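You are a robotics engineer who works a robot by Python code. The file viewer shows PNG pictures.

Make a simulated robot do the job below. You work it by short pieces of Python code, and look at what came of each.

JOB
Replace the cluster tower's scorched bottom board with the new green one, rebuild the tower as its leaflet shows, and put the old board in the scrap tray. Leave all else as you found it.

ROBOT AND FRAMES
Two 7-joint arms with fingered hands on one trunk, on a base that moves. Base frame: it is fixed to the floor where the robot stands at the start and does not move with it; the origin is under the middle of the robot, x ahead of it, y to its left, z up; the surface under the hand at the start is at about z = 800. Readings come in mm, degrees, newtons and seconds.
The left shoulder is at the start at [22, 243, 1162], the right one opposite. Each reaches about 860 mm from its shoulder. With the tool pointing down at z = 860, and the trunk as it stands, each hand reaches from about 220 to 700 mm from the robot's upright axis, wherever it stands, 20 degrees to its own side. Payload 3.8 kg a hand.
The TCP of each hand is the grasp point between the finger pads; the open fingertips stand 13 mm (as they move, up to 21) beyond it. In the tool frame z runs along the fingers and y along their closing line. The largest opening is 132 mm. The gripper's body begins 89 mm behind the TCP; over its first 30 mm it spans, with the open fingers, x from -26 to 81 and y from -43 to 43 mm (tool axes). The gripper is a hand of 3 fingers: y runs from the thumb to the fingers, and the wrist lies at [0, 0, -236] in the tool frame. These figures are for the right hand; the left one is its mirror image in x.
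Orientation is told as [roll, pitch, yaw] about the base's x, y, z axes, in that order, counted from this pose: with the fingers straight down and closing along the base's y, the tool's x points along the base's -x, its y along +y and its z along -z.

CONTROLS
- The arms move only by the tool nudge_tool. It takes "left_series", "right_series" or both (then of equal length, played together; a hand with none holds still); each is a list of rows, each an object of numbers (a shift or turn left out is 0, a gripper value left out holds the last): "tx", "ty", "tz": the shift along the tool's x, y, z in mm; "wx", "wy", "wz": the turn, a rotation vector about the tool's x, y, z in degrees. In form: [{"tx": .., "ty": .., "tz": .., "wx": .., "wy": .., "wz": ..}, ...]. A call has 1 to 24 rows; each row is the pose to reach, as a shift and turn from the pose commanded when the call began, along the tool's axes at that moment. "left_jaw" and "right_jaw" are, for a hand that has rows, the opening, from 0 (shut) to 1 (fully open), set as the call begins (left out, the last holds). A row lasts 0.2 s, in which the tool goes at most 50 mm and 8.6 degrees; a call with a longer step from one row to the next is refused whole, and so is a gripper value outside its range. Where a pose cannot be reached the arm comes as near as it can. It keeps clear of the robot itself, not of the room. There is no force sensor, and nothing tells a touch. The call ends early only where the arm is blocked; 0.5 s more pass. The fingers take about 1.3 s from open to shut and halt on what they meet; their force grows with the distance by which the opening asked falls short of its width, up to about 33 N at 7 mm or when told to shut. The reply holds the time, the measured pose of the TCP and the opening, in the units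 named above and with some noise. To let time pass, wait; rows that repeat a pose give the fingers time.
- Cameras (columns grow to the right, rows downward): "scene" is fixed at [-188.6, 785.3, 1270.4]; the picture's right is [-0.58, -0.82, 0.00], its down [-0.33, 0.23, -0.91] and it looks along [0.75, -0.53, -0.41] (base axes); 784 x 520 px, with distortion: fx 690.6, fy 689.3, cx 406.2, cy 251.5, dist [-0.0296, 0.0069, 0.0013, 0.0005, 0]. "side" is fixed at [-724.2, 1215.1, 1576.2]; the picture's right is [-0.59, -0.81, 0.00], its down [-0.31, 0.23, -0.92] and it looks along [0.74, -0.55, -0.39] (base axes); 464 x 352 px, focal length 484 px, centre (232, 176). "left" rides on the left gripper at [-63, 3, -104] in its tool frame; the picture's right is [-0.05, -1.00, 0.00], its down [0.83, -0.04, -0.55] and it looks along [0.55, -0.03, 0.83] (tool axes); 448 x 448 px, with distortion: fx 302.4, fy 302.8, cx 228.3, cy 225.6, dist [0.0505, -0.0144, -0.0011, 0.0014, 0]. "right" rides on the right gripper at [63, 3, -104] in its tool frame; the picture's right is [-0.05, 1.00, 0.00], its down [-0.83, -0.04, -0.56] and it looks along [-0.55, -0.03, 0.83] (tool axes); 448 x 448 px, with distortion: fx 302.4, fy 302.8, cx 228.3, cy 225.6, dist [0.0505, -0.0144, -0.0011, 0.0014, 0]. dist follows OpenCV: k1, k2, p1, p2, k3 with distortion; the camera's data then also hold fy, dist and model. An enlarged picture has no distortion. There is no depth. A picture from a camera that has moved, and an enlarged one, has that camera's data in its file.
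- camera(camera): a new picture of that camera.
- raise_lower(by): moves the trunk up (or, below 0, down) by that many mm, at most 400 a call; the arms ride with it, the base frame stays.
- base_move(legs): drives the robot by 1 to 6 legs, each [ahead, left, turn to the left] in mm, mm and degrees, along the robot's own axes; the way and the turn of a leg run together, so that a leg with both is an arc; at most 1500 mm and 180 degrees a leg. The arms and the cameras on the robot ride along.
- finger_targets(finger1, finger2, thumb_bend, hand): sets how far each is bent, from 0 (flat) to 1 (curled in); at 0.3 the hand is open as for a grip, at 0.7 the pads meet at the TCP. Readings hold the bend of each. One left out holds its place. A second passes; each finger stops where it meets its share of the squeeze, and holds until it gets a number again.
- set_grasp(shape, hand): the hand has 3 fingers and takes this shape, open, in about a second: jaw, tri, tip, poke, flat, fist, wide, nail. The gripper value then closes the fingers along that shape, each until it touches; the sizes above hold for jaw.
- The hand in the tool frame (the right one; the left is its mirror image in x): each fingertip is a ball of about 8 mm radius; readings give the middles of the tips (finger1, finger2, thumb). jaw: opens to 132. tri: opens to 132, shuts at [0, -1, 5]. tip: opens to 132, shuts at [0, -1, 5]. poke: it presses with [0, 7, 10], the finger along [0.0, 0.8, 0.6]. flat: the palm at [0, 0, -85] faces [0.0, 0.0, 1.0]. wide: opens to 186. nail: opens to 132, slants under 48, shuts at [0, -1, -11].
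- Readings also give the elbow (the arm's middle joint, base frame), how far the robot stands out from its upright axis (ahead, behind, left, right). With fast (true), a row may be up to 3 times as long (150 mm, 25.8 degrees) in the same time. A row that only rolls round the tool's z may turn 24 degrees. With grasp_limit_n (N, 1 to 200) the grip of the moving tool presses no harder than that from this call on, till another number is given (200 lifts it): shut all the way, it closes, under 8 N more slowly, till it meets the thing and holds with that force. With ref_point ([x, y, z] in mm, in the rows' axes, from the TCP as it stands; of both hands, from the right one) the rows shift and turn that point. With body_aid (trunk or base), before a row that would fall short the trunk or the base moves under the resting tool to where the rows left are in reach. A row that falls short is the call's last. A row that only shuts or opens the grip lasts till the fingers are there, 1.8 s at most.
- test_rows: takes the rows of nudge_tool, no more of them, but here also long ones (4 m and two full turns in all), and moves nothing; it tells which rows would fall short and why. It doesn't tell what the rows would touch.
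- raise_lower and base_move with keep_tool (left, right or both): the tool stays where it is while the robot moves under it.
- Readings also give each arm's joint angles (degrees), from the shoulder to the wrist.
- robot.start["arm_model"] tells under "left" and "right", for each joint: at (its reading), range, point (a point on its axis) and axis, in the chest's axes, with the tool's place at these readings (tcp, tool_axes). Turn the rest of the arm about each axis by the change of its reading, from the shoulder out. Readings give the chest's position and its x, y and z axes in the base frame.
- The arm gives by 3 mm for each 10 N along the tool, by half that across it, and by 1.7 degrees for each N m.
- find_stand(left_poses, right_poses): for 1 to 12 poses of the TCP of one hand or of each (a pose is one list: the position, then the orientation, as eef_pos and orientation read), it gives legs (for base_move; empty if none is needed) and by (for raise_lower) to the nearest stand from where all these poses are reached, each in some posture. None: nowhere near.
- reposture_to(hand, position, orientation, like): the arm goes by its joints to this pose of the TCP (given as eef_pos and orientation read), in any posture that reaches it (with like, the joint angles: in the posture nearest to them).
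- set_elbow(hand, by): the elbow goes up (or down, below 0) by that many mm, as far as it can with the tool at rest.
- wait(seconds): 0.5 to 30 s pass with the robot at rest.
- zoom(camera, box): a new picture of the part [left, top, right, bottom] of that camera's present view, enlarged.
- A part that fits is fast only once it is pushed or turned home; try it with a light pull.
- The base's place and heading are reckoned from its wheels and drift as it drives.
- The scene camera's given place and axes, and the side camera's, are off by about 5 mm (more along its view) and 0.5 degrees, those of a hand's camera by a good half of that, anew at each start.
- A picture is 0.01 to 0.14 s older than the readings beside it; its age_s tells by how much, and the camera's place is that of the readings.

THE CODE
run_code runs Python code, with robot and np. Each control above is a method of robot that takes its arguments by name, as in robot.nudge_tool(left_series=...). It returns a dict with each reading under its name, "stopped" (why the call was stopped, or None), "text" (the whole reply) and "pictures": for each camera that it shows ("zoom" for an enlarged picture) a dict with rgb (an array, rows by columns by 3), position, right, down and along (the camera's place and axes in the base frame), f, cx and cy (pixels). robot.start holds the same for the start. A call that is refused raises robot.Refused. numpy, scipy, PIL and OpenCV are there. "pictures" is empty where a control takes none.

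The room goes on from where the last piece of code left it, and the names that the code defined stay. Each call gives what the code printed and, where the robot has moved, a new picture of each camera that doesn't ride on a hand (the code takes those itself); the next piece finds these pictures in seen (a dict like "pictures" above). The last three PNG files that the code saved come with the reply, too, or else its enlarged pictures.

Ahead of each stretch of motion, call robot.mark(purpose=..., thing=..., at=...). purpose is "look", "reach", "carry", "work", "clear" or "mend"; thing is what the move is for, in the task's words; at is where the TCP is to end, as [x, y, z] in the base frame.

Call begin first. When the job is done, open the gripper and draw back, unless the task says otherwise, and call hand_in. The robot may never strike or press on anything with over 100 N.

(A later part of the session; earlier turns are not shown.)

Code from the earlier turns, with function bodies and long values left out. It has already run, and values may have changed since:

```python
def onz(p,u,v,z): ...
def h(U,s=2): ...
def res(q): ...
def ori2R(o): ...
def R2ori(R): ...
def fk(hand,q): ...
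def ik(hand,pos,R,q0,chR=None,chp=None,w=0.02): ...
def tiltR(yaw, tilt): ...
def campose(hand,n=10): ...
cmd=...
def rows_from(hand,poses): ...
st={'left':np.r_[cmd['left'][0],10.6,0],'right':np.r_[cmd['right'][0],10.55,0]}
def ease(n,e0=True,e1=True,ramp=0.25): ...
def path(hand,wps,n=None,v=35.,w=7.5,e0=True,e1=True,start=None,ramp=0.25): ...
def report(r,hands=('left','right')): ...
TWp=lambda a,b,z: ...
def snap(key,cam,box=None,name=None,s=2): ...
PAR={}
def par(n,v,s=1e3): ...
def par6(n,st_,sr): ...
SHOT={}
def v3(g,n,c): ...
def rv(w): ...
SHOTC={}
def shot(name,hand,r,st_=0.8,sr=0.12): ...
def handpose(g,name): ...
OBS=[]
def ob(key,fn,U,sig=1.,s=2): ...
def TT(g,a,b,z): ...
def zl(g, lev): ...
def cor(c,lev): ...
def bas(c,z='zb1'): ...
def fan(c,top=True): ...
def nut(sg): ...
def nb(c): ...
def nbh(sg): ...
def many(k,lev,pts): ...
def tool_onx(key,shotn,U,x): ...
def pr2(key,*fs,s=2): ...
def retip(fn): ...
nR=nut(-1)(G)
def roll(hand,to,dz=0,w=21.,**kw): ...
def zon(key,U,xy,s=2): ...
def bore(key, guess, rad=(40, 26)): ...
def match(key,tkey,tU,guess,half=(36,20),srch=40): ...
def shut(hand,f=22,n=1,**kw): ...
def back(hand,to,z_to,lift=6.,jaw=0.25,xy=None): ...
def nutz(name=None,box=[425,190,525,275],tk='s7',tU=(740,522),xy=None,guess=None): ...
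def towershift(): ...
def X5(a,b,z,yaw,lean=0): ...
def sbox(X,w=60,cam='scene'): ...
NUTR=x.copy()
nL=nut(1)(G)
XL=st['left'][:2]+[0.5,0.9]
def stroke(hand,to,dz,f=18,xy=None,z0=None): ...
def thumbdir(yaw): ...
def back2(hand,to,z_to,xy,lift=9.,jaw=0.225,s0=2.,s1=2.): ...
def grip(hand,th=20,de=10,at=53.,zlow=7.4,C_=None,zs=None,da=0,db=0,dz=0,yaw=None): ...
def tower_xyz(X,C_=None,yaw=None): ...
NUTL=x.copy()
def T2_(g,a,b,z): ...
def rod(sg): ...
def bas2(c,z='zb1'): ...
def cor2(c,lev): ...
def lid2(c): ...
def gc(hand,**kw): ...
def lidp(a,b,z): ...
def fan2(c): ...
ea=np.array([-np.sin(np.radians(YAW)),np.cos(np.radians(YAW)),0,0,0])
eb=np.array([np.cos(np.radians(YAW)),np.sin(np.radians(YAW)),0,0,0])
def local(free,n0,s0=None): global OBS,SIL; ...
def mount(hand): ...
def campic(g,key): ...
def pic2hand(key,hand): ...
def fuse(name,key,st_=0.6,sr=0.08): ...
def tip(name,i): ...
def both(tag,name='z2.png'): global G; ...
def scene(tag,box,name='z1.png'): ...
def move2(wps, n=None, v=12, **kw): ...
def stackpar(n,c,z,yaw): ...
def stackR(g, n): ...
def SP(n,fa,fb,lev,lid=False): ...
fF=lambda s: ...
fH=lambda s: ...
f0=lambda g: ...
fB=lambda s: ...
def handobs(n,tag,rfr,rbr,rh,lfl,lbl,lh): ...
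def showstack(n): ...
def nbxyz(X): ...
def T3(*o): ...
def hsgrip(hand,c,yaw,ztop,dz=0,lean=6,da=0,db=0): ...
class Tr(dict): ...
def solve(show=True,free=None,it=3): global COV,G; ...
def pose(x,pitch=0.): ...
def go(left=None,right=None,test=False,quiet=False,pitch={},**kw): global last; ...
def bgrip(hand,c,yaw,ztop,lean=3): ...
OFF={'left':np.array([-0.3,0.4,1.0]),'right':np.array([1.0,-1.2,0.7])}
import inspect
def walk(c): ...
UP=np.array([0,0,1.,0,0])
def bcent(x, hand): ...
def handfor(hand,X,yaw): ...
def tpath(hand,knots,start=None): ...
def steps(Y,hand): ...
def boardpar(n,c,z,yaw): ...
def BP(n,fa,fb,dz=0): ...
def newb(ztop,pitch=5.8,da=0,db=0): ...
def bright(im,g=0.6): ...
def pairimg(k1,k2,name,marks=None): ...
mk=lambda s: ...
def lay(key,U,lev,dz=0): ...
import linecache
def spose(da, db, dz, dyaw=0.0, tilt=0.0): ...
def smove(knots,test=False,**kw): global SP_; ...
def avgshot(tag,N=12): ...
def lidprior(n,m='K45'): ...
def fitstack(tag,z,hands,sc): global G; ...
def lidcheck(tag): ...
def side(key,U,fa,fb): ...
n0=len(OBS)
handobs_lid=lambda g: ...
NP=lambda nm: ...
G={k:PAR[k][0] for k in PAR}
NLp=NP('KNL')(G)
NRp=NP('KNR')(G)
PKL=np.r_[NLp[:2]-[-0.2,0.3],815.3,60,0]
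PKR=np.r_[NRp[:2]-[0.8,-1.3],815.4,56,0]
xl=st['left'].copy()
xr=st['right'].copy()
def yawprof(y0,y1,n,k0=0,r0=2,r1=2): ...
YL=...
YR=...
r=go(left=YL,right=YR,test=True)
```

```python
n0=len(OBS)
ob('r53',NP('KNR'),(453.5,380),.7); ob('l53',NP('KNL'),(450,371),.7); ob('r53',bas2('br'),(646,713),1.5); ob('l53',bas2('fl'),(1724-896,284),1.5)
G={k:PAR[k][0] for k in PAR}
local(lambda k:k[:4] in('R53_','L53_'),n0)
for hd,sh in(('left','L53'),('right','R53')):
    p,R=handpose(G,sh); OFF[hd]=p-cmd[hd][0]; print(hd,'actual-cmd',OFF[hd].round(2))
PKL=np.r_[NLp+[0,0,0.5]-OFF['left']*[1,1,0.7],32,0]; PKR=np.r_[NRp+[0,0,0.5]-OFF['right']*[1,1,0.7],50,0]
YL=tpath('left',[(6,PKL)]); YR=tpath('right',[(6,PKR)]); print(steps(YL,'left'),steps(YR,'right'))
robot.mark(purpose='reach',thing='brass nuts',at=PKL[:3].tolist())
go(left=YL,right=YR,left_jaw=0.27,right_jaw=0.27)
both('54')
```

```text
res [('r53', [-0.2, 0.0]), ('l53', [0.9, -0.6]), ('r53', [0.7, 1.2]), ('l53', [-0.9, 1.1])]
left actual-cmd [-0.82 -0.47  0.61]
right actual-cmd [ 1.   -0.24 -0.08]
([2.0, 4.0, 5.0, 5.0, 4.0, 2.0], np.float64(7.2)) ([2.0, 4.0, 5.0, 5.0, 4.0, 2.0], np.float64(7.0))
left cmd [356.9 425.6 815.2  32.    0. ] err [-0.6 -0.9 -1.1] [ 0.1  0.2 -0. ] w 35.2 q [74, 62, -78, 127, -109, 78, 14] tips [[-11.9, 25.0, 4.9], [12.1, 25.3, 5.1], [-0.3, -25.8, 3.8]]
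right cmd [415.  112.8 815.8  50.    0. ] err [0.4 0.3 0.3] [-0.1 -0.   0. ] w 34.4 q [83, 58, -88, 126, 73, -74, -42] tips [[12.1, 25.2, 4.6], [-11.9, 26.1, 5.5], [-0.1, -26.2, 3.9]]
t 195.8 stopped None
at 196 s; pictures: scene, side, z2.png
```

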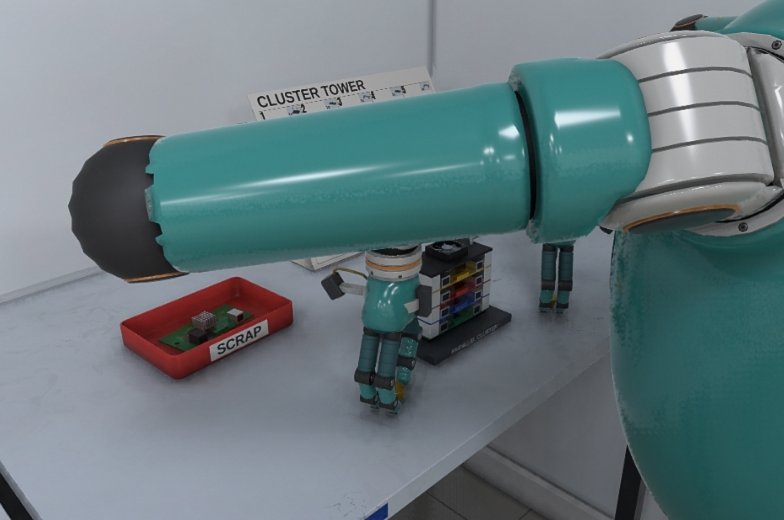

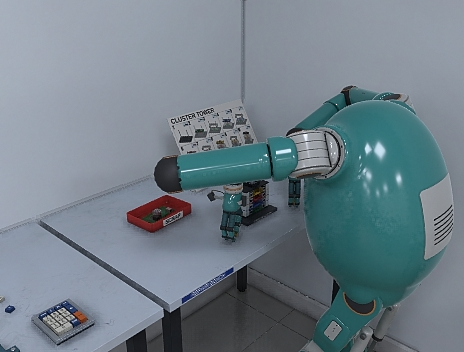

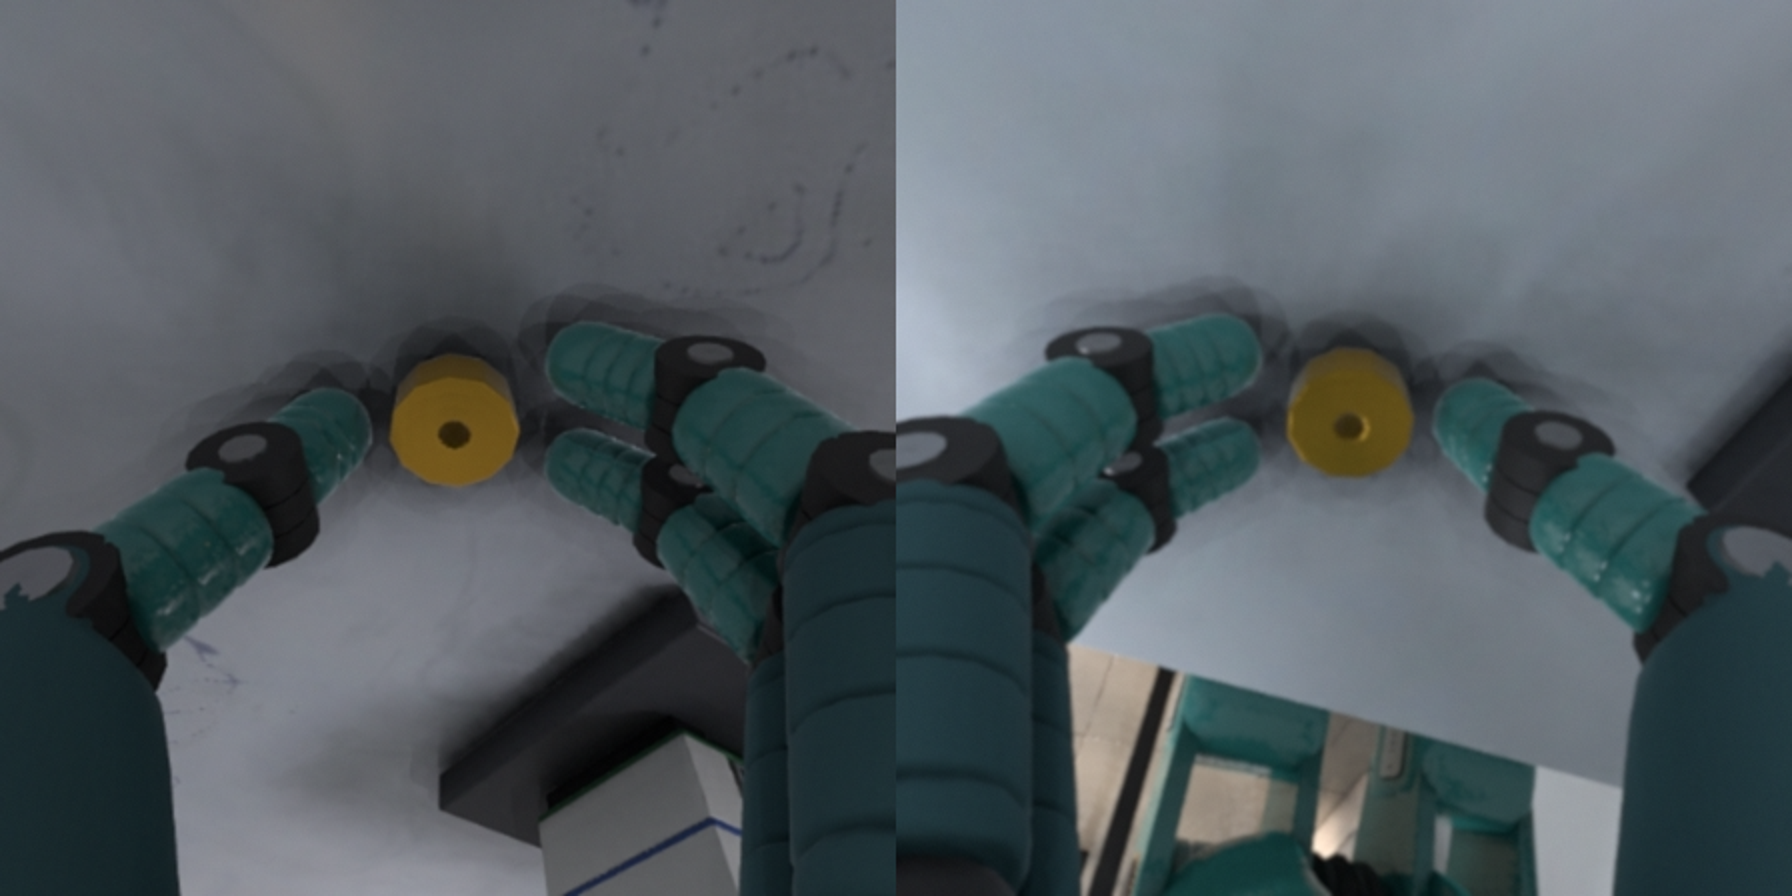

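```python
n0=len(OBS)
ob('r54',NP('KNR'),(454.5,434),.7); ob('l54',NP('KNL'),(454,427),.7); ob('r54',bas2('br'),(441,808),1.5)
G={k:PAR[k][0] for k in PAR}
local(lambda k:k[:4] in('R54_','L54_'),n0)
for hd,sh,X in(('left','L54',NLp),('right','R54',NRp)):
    p,R=handpose(G,sh); OFF[hd]=p-cmd[hd][0]; print(hd,'actual-cmd',OFF[hd].round(2),'nut top in tool',(R.T@(X-p)).round(2))
go(left=[st['left']+0.3*UP]*2,left_jaw=0.,grasp_limit_n=12)
both('55')
snap('l55z','left',[168,155,288,275],'z1.png'); SHOT['l55z']=('left','L55')
```

```text
res [('r54', [0.2, -0.2]), ('l54', [-0.4, -0.2]), ('r54', [-1.5, -0.2])]
left actual-cmd [-1.25 -0.85 -1.01] nut top in tool [-0.56  0.1  -0.93]
right actual-cmd [ 0.86  0.46 -0.22] nut top in tool [ 0.44 -0.56  0.34]
left cmd [356.9 425.6 815.5  32.    0. ] err [-0.1  0.4  0.1] [0.1 0.1 0. ] w 16.2 q [74, 62, -78, 127, -108, 78, 14] tips [[-12.3, 15.1, 5.6], [12.0, 15.9, 5.3], [-0.2, -16.2, 3.3]]
t 197.3 stopped None
at 197 s; pictures: scene, side, z2.png, z1.png
```

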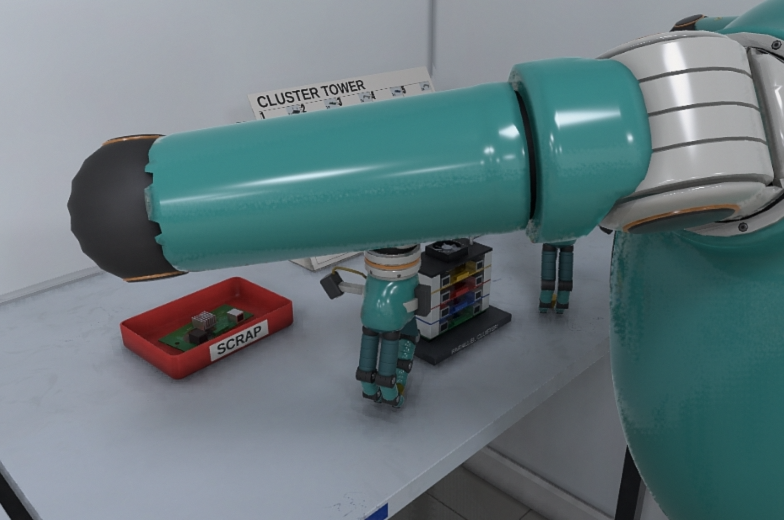

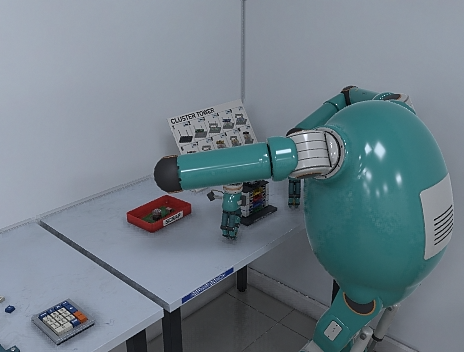

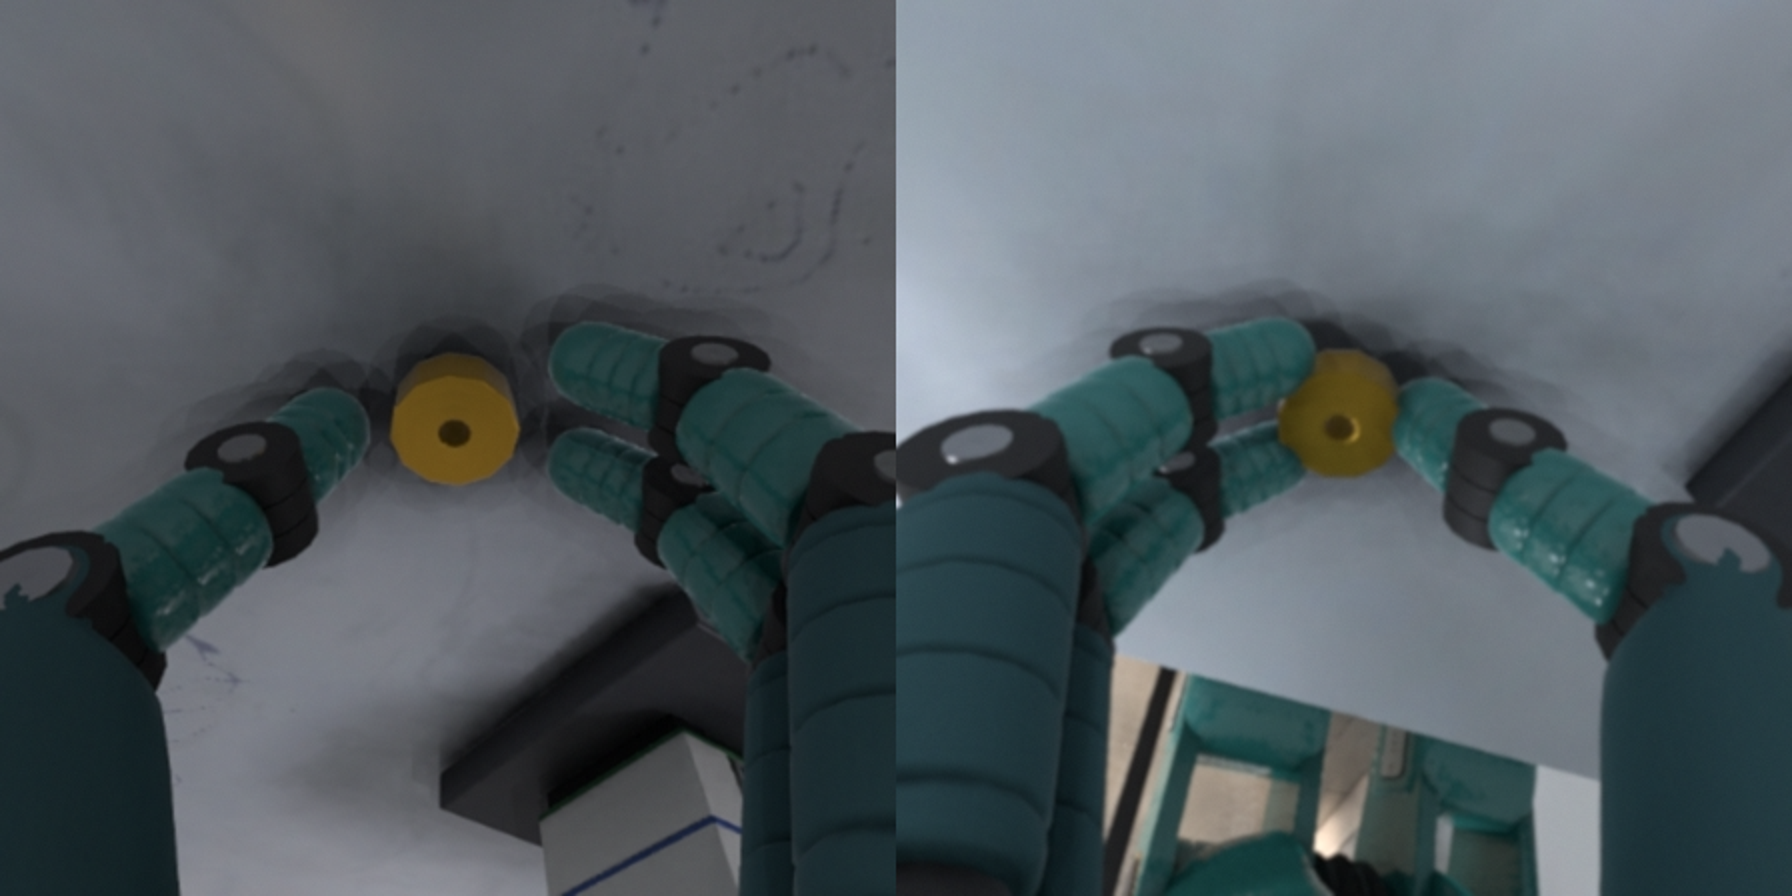

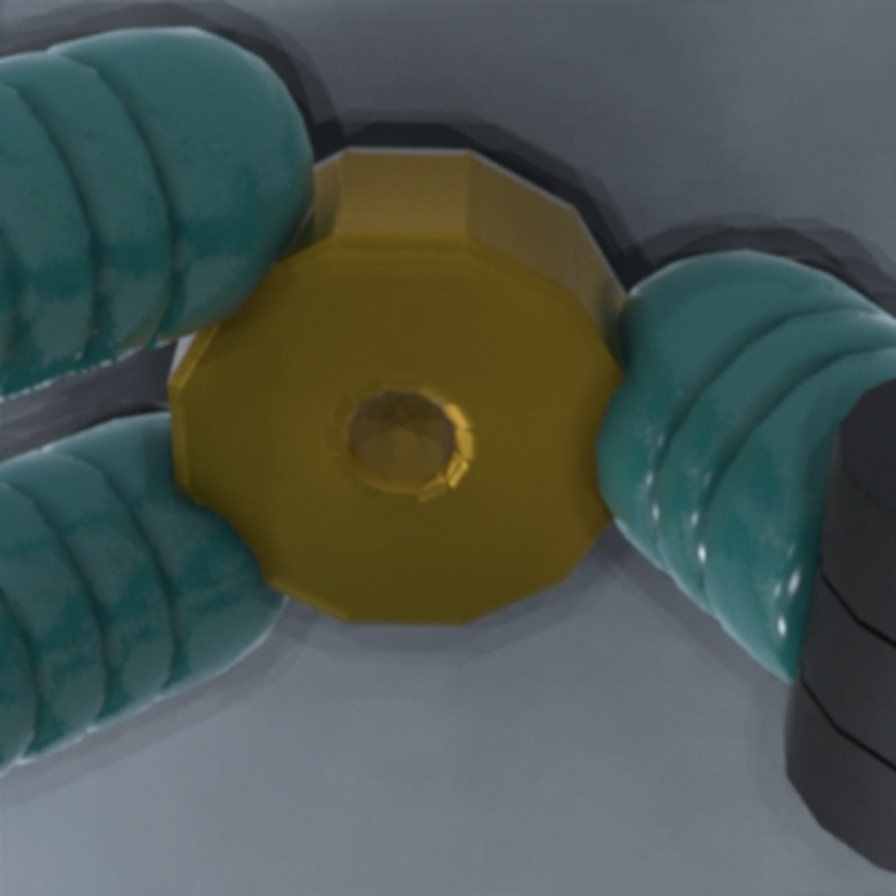

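```python
def nut_in_tool(key,sh,U,ztop):
    X=onz(campic(G,key),*h(U),ztop); p,R=handpose(G,sh); return R.T@(X-p)
for i in range(3): PAR[f'L55_t{i}'][0]=PAR[f'L55_t{i}'][1]=((SHOTC['L54']+v3(G,'L54','t')+[0,0,0.3]-SHOTC['L55'])*0.6)[i]
G={k:PAR[k][0] for k in PAR}
EL=nut_in_tool('l55z','L55',(403,441),NLp[2]); print(EL)
def nutcmd(hand,X,yaw,E,off):
    x=np.r_[0,0,0,yaw,0.]; x[:3]=np.array(X)-pose(x)[1]@E-off; return x
RL=rod(1)(G); RR=rod(-1)(G); print(RL,RR)
HVL=nutcmd('left',RL+[0,0,15.3+4.5],180,EL,np.array([-0.3,0.2,0.5])); print(HVL)
x=st['left'].copy()
YL=tpath('left',[(3,x+14*UP),(8,X5(148,-59,882,0)),(14,X5(88,-20,952,0)),(18,HVL+6*UP+3*ea-2*eb),(21,HVL)]); YL[:,3]=yawprof(x[3],180,21,0,2,1)
print(steps(YL,'left'))
r=go(left=YL,test=True)
if 'every row is in reach' in r['text']:
    robot.mark(purpose='carry',thing='left brass nut',at=HVL[:3].tolist())
    go(left=YL)
both('56'); scene('56',[385,225,465,280])
```

```text
[ 0.44  1.89 -0.16]
[439.9  331.83 925.19] [459.27 229.65 925.19]
[439.76 333.52 944.34 180.     0.  ]
([2.0, 5.0, 6.0, 8.0, 10.0, 12.0, 12.0, 12.0, 14.0, 19.0, 20.0, 20.0, 17.0, 12.0, 11.0, 11.0, 9.0, 5.0, 3.0, 3.0, 1.0], np.float64(7.6))
21 rows: every row is in reach
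left fingertips at the last pose, as now bent (base frame): [[428.0, 319.0, 939.0], [452.0, 319.0, 939.0], [440.0, 350.0, 941.0]]
left cmd [439.8 333.5 944.3 180.    0. ] err [-0.8 -1.8 -0.5] [-0.   0.1  0.1] w 13.6 q [91, 46, -67, 111, -91, 93, 163] tips [[-12.2, 14.5, 4.8], [12.1, 13.9, 4.8], [-0.3, -17.1, 4.7]]
t 202.0 stopped None
at 202 s; pictures: scene, side, z2.png, z1.png
```

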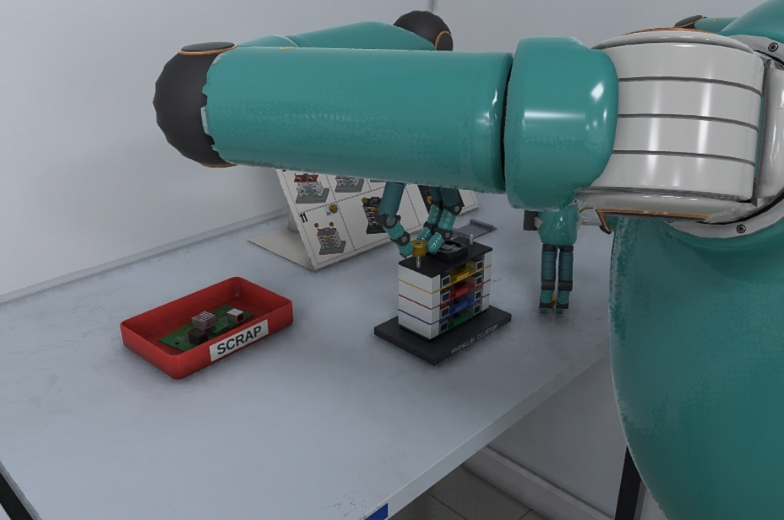

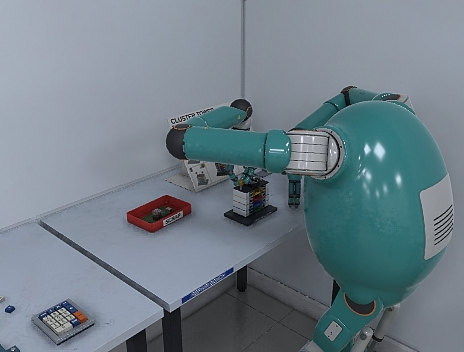

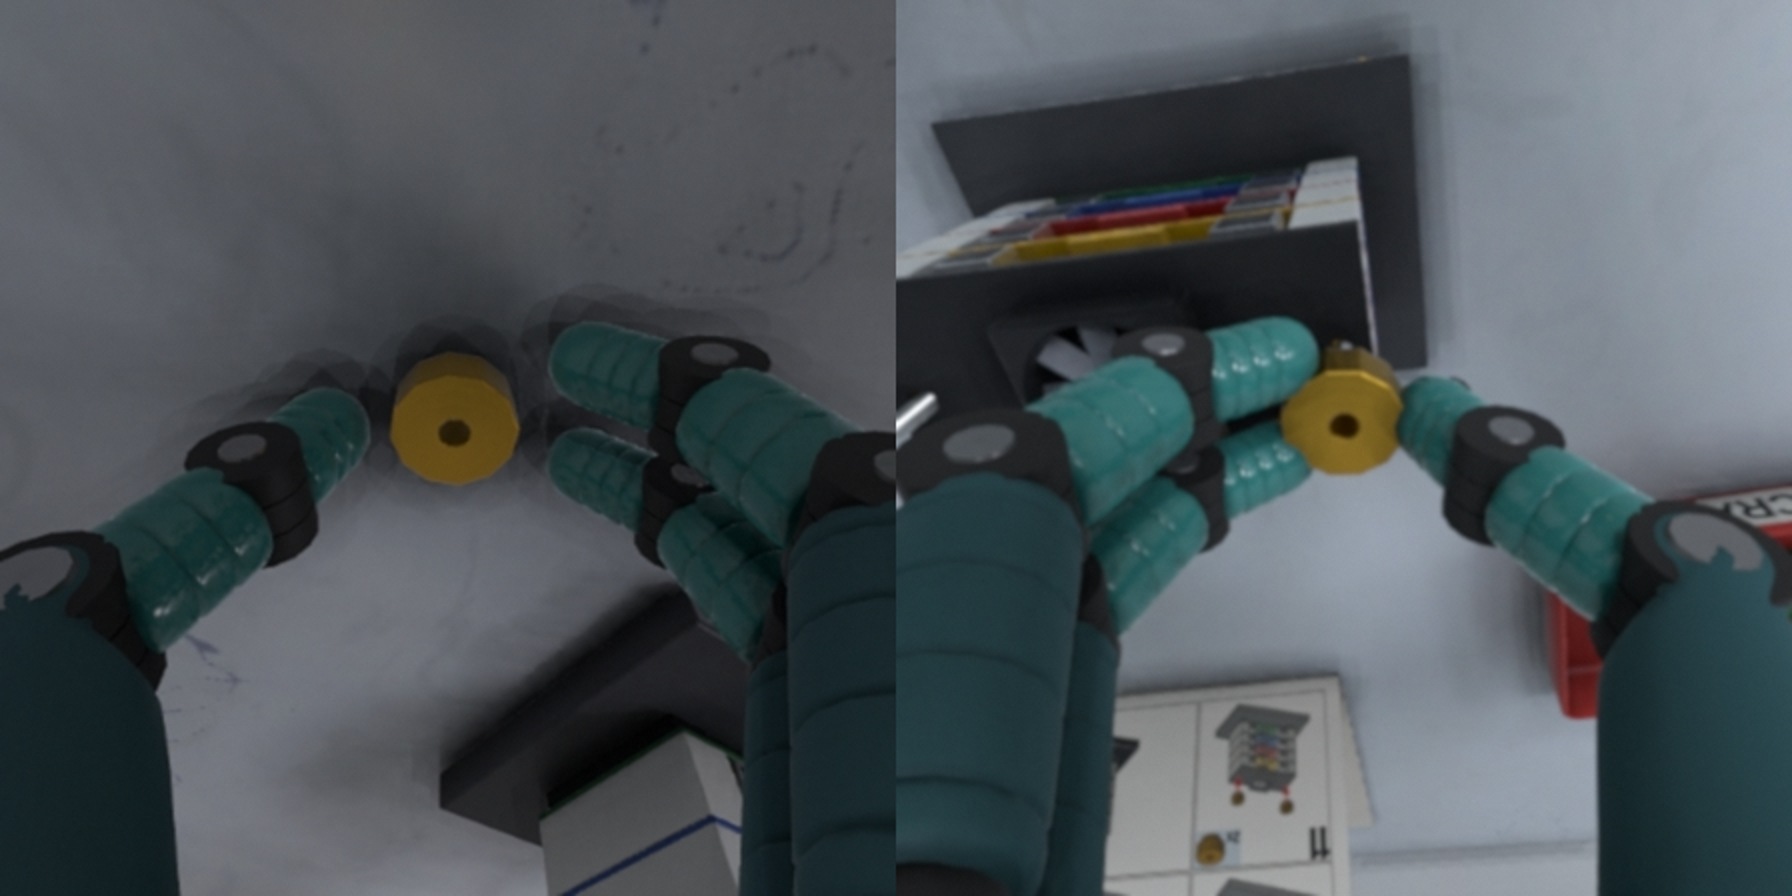

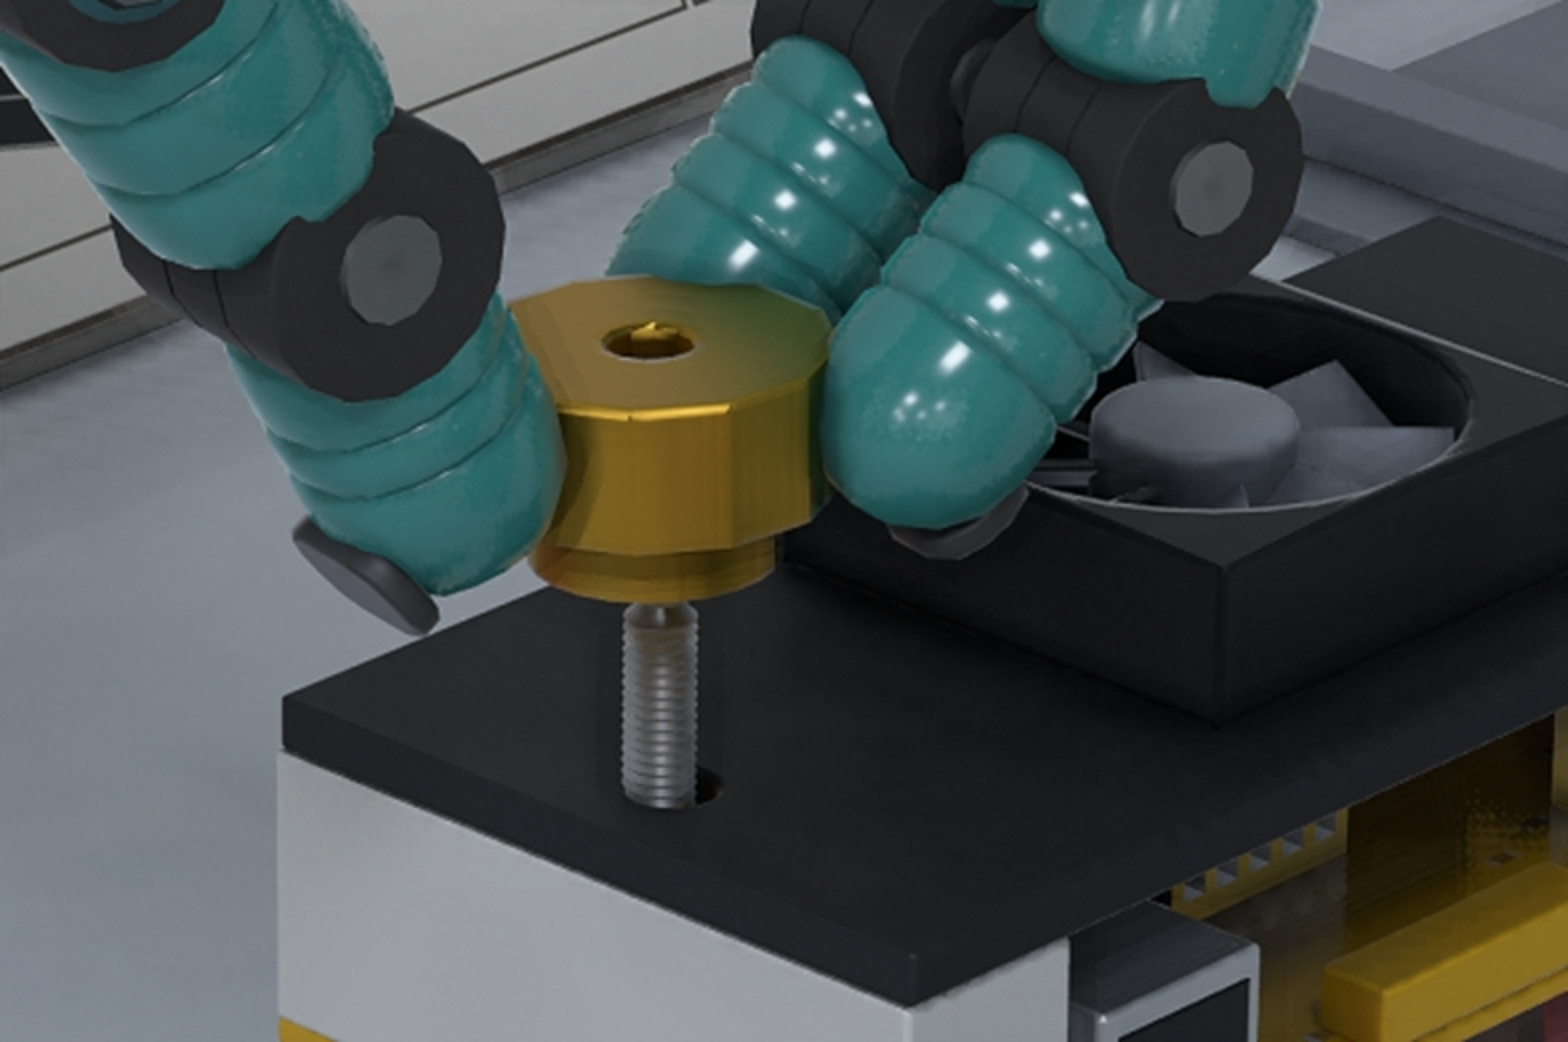

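```python
snap('l56z','left',[168,155,288,275],'z1.png'); SHOT['l56z']=('left','L56')
n0=len(OBS); nm='KN56'; par(nm+'x',RL[0]);par(nm+'y',RL[1]);par(nm+'z',945.)
ob('s56',NP(nm),(650,341),1.5); ob('l56',NP(nm),(448,425),.7)
for fn,U in [(bas2('fr'),(36,124)),(bas2('fl'),(512,56)),(bas2('bl'),(531,366)),(rod(-1),(34,401))]: ob('l56',fn,U,1.)
G={k:PAR[k][0] for k in PAR}
local(lambda k:k.startswith(nm) or k.startswith('L56_'),n0)
X=NP(nm)(G); p,R=handpose(G,'L56'); print('nut-rod',(X-RL).round(2),[COV[nm+k].round(2) for k in 'xyz'],'tool',(R.T@(X-p)).round(2),'actual-cmd',(p-cmd['left'][0]).round(2))
print(pr2('s56',rod(1),RL-[0,0,13.6]),pr2('l56z',X,RL-[0,0,13.6]), zon('s56',(650,341),RL[:2]),zon('s56',(654,553),RL[:2]))
```

```text
res [('s56', [-2.1, -1.1]), ('l56', [-0.9, -1.3]), ('l56', [13.1, -2.9]), ('l56', [6.8, -3.4]), ('l56', [5.1, -4.6]), ('l56', [-17.2, 19.1])]
nut-rod [ 4.43 -1.95 16.56] [np.float64(0.48), np.float64(0.34), np.float64(0.34)] tool [3.51 1.26 6.88] actual-cmd [ 1.07 -2.38  4.31]
[[661.0, 600.0], [659.0, 787.0]] [[414.0, 422.0], [451.0, 130.0]] (np.float64(943.6307736201392), np.float64(0.8867774069355303)) (np.float64(928.5015834251949), np.float64(0.4844255866330648))
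at 202 s; pictures: z1.png
```

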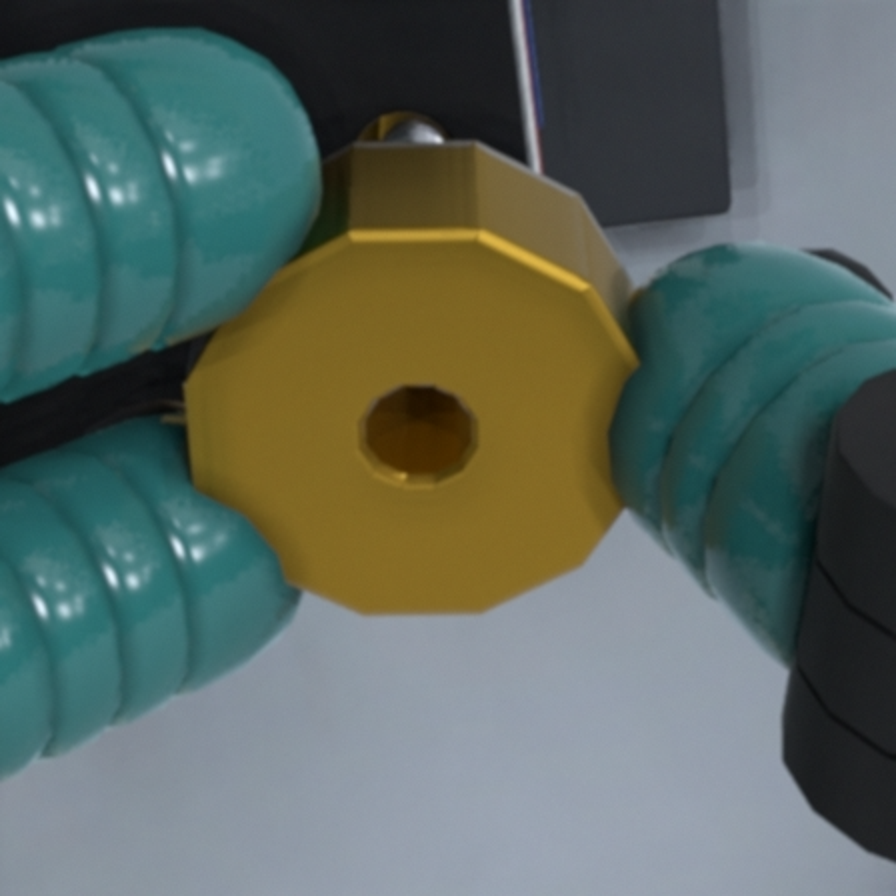

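```python
OBS.pop()
rodfoot=lambda s:(lambda g:T2_(g,s*g['hs']/2,0,911.6))
ob('l56',rodfoot(-1),(31,403),2); ob('l56z',NP(nm),(418,436),2); ob('l56z',bas2('bl'),(731,211),3)
for k in PAR:
    if k.startswith('L56_'): PAR[k][0]=0.
local(lambda k:k.startswith(nm) or k.startswith('L56_'),n0)
X=NP(nm)(G); p,R=handpose(G,'L56'); print('nut-rod',(X-RL).round(2),[COV[nm+k].round(2) for k in 'xyz'],'tool',(R.T@(X-p)).round(2),'actual-cmd',(p-cmd['left'][0]).round(2))
print(pr2('l56z',X,RL-[0,0,13.6],RL-[0,0,10],RL))
```

```text
res [('s56', [1.2, 0.6]), ('l56', [0.4, 1.8]), ('l56', [-0.2, 0.5]), ('l56', [1.1, -1.5]), ('l56', [1.3, 1.0]), ('l56', [0.3, 0.2]), ('l56z', [0.4, -2.2]), ('l56z', [0.4, 0.4])]
nut-rod [ 0.85  0.38 18.23] [np.float64(0.42), np.float64(0.3), np.float64(0.32)] tool [0.49 1.09 0.73] actual-cmd [ 0.49 -0.22 -0.18]
[[418.0, 434.0], [417.0, 165.0], [417.0, 189.0], [415.0, 261.0]]
at 202 s; pictures: none, as the robot has not moved
```

```python
x=st['left']+[-0.65,-0.2,-1.2,0,0]; y=x+[0,0,-12.4,0,0]
go(left=tpath('left',[(2,x),(7,y)]))
both('57'); scene('57',[385,225,465,280]); snap('l57z','left',[168,155,288,275],'z3.png'); SHOT['l57z']=('left','L57'); print(towershift())
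```

```text
left cmd [439.1 333.3 930.7 180.    0. ] err [0.4 1.2 0.6] [-0.1  0.   0. ] w 13.8 q [90, 46, -68, 111, -93, 92, 163] tips [[-12.3, 14.7, 5.3], [12.3, 15.0, 5.7], [0.3, -16.4, 3.7]]
t 204.5 stopped None
[[1, -1], [0, 0], [2, 1], [5, 2]]
at 205 s; pictures: scene, side, z2.png, z1.png, z3.png
```

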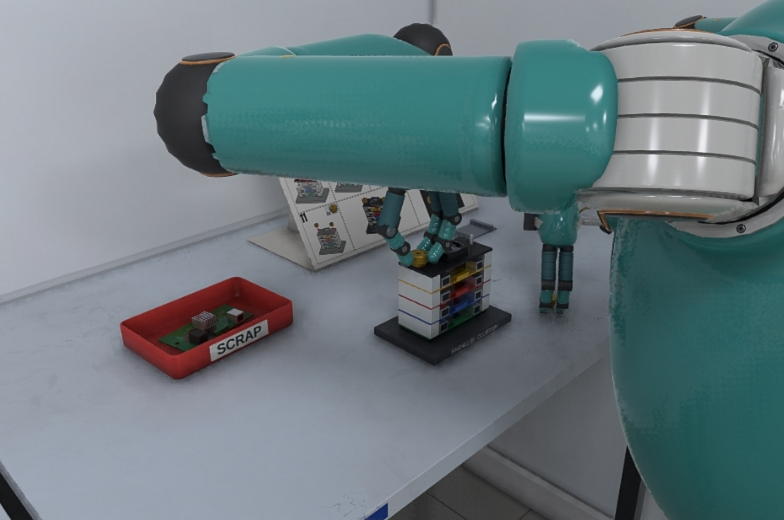

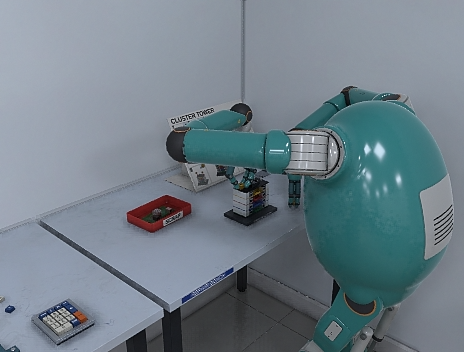

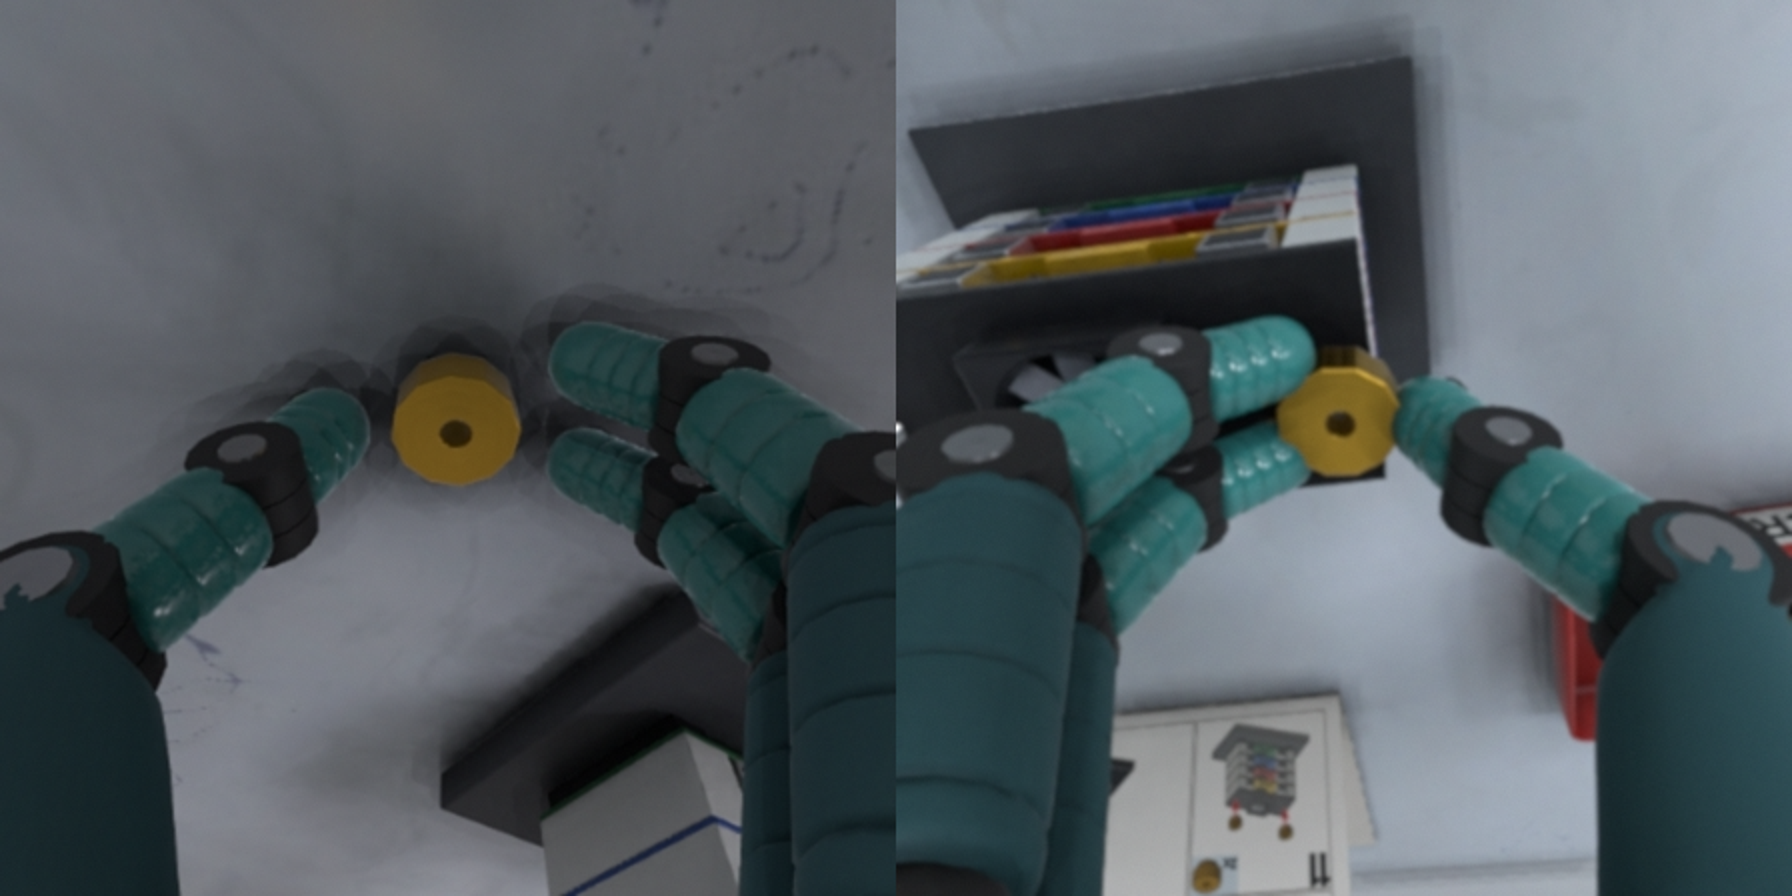

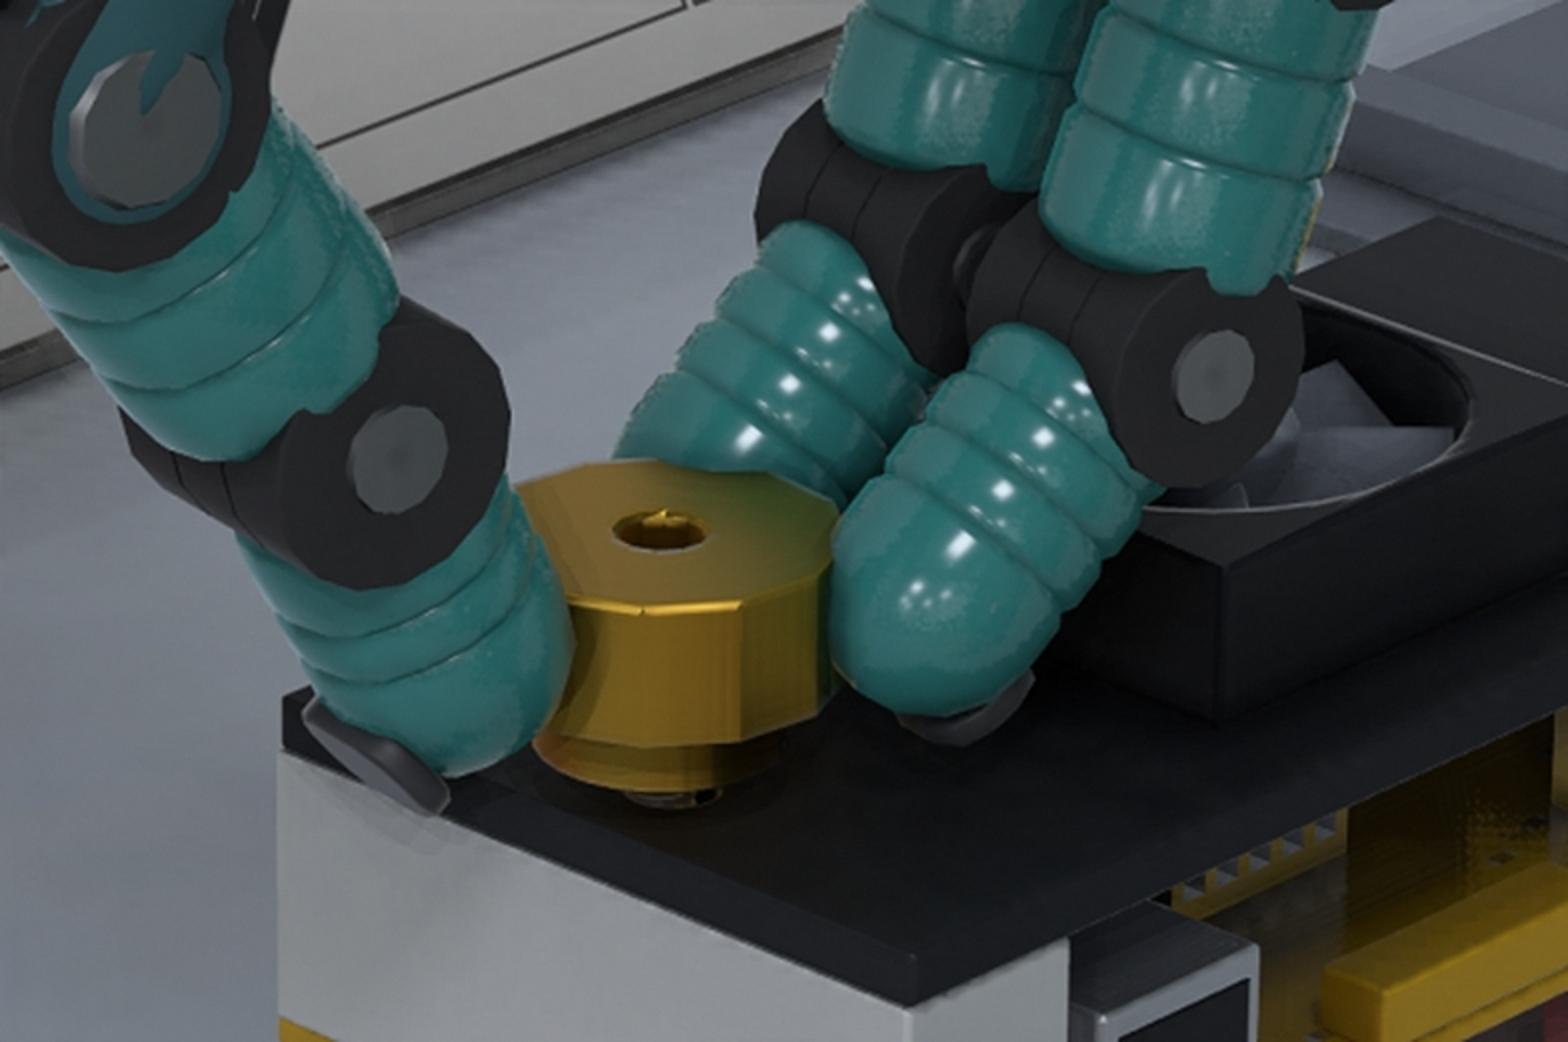

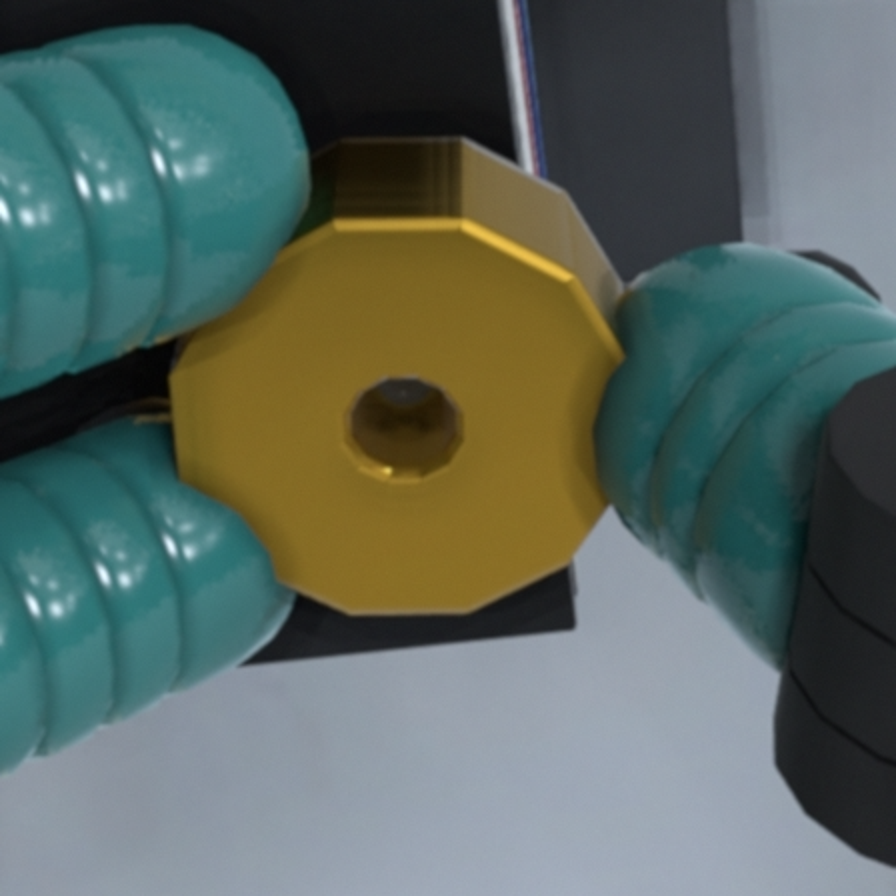

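```python
print(zon('s57',(660,530),RL[:2]))
def epose(ax,z,yaw,e): return np.r_[np.array(ax)+e*thumbdir(yaw),z,yaw,0.]
def screw(hand,to,ax,dz,e=1.5,f=18,close=True,slow_end=False,z0=None,quiet=True):
    x=st[hand].copy(); y0=x[3]; z0=x[2] if z0 is None else z0; tot=y0-to
    if tot>60:
        n=int(np.ceil((tot-19-16-24)/23.)); A=[y0-5.5,y0-19]+list(np.linspace(y0-19-16,to+24,n+1))+[to+8,to]
    else:
        n=max(2,int(np.ceil(tot/8.))); A=list(np.linspace(y0,to,n+1)[1:])
    pre=[epose(ax,z0,y0,e)]*3 if close else []
    ax0=np.array(ax) if close else x[:2]-e*thumbdir(y0)
    Y=pre+[epose(ax0+(np.array(ax)-ax0)*min(1,(y0-a)/120.),z0+dz*(y0-a)/tot,a,e) for a in A]
    return go(**{hand:Y,hand+'_jaw':0.},grasp_limit_n=f,quiet=quiet)
AXL=np.array([439.7,331.9])
robot.mark(purpose='work',thing='left brass nut',at=[AXL[0],AXL[1],927.])
r=screw('left',-144,AXL,-1.2,e=1.6,f=16,close=False,quiet=False)
both('58'); scene('58',[385,225,465,280]); snap('l58z','left',[168,155,288,275],'z3.png'); SHOT['l58z']=('left','L58'); print(towershift())
```

```text
(np.float64(930.1579974732228), np.float64(0.10538246028197346))
left cmd [ 438.8  333.2  929.5 -144.     0. ] err [ 0.1 -0.1  0.9] [ 0.1 -0.1  0. ] w 14.7 q [92, 47, -71, 112, -92, 89, -161] tips [[-12.3, 14.7, 5.3], [13.1, 13.8, 5.3], [-0.5, -15.2, 3.5]]
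t 208.4 stopped None
[[1, -1], [0, 0], [2, 1], [5, 0]]
at 208 s; pictures: scene, side, z2.png, z1.png, z3.png
```

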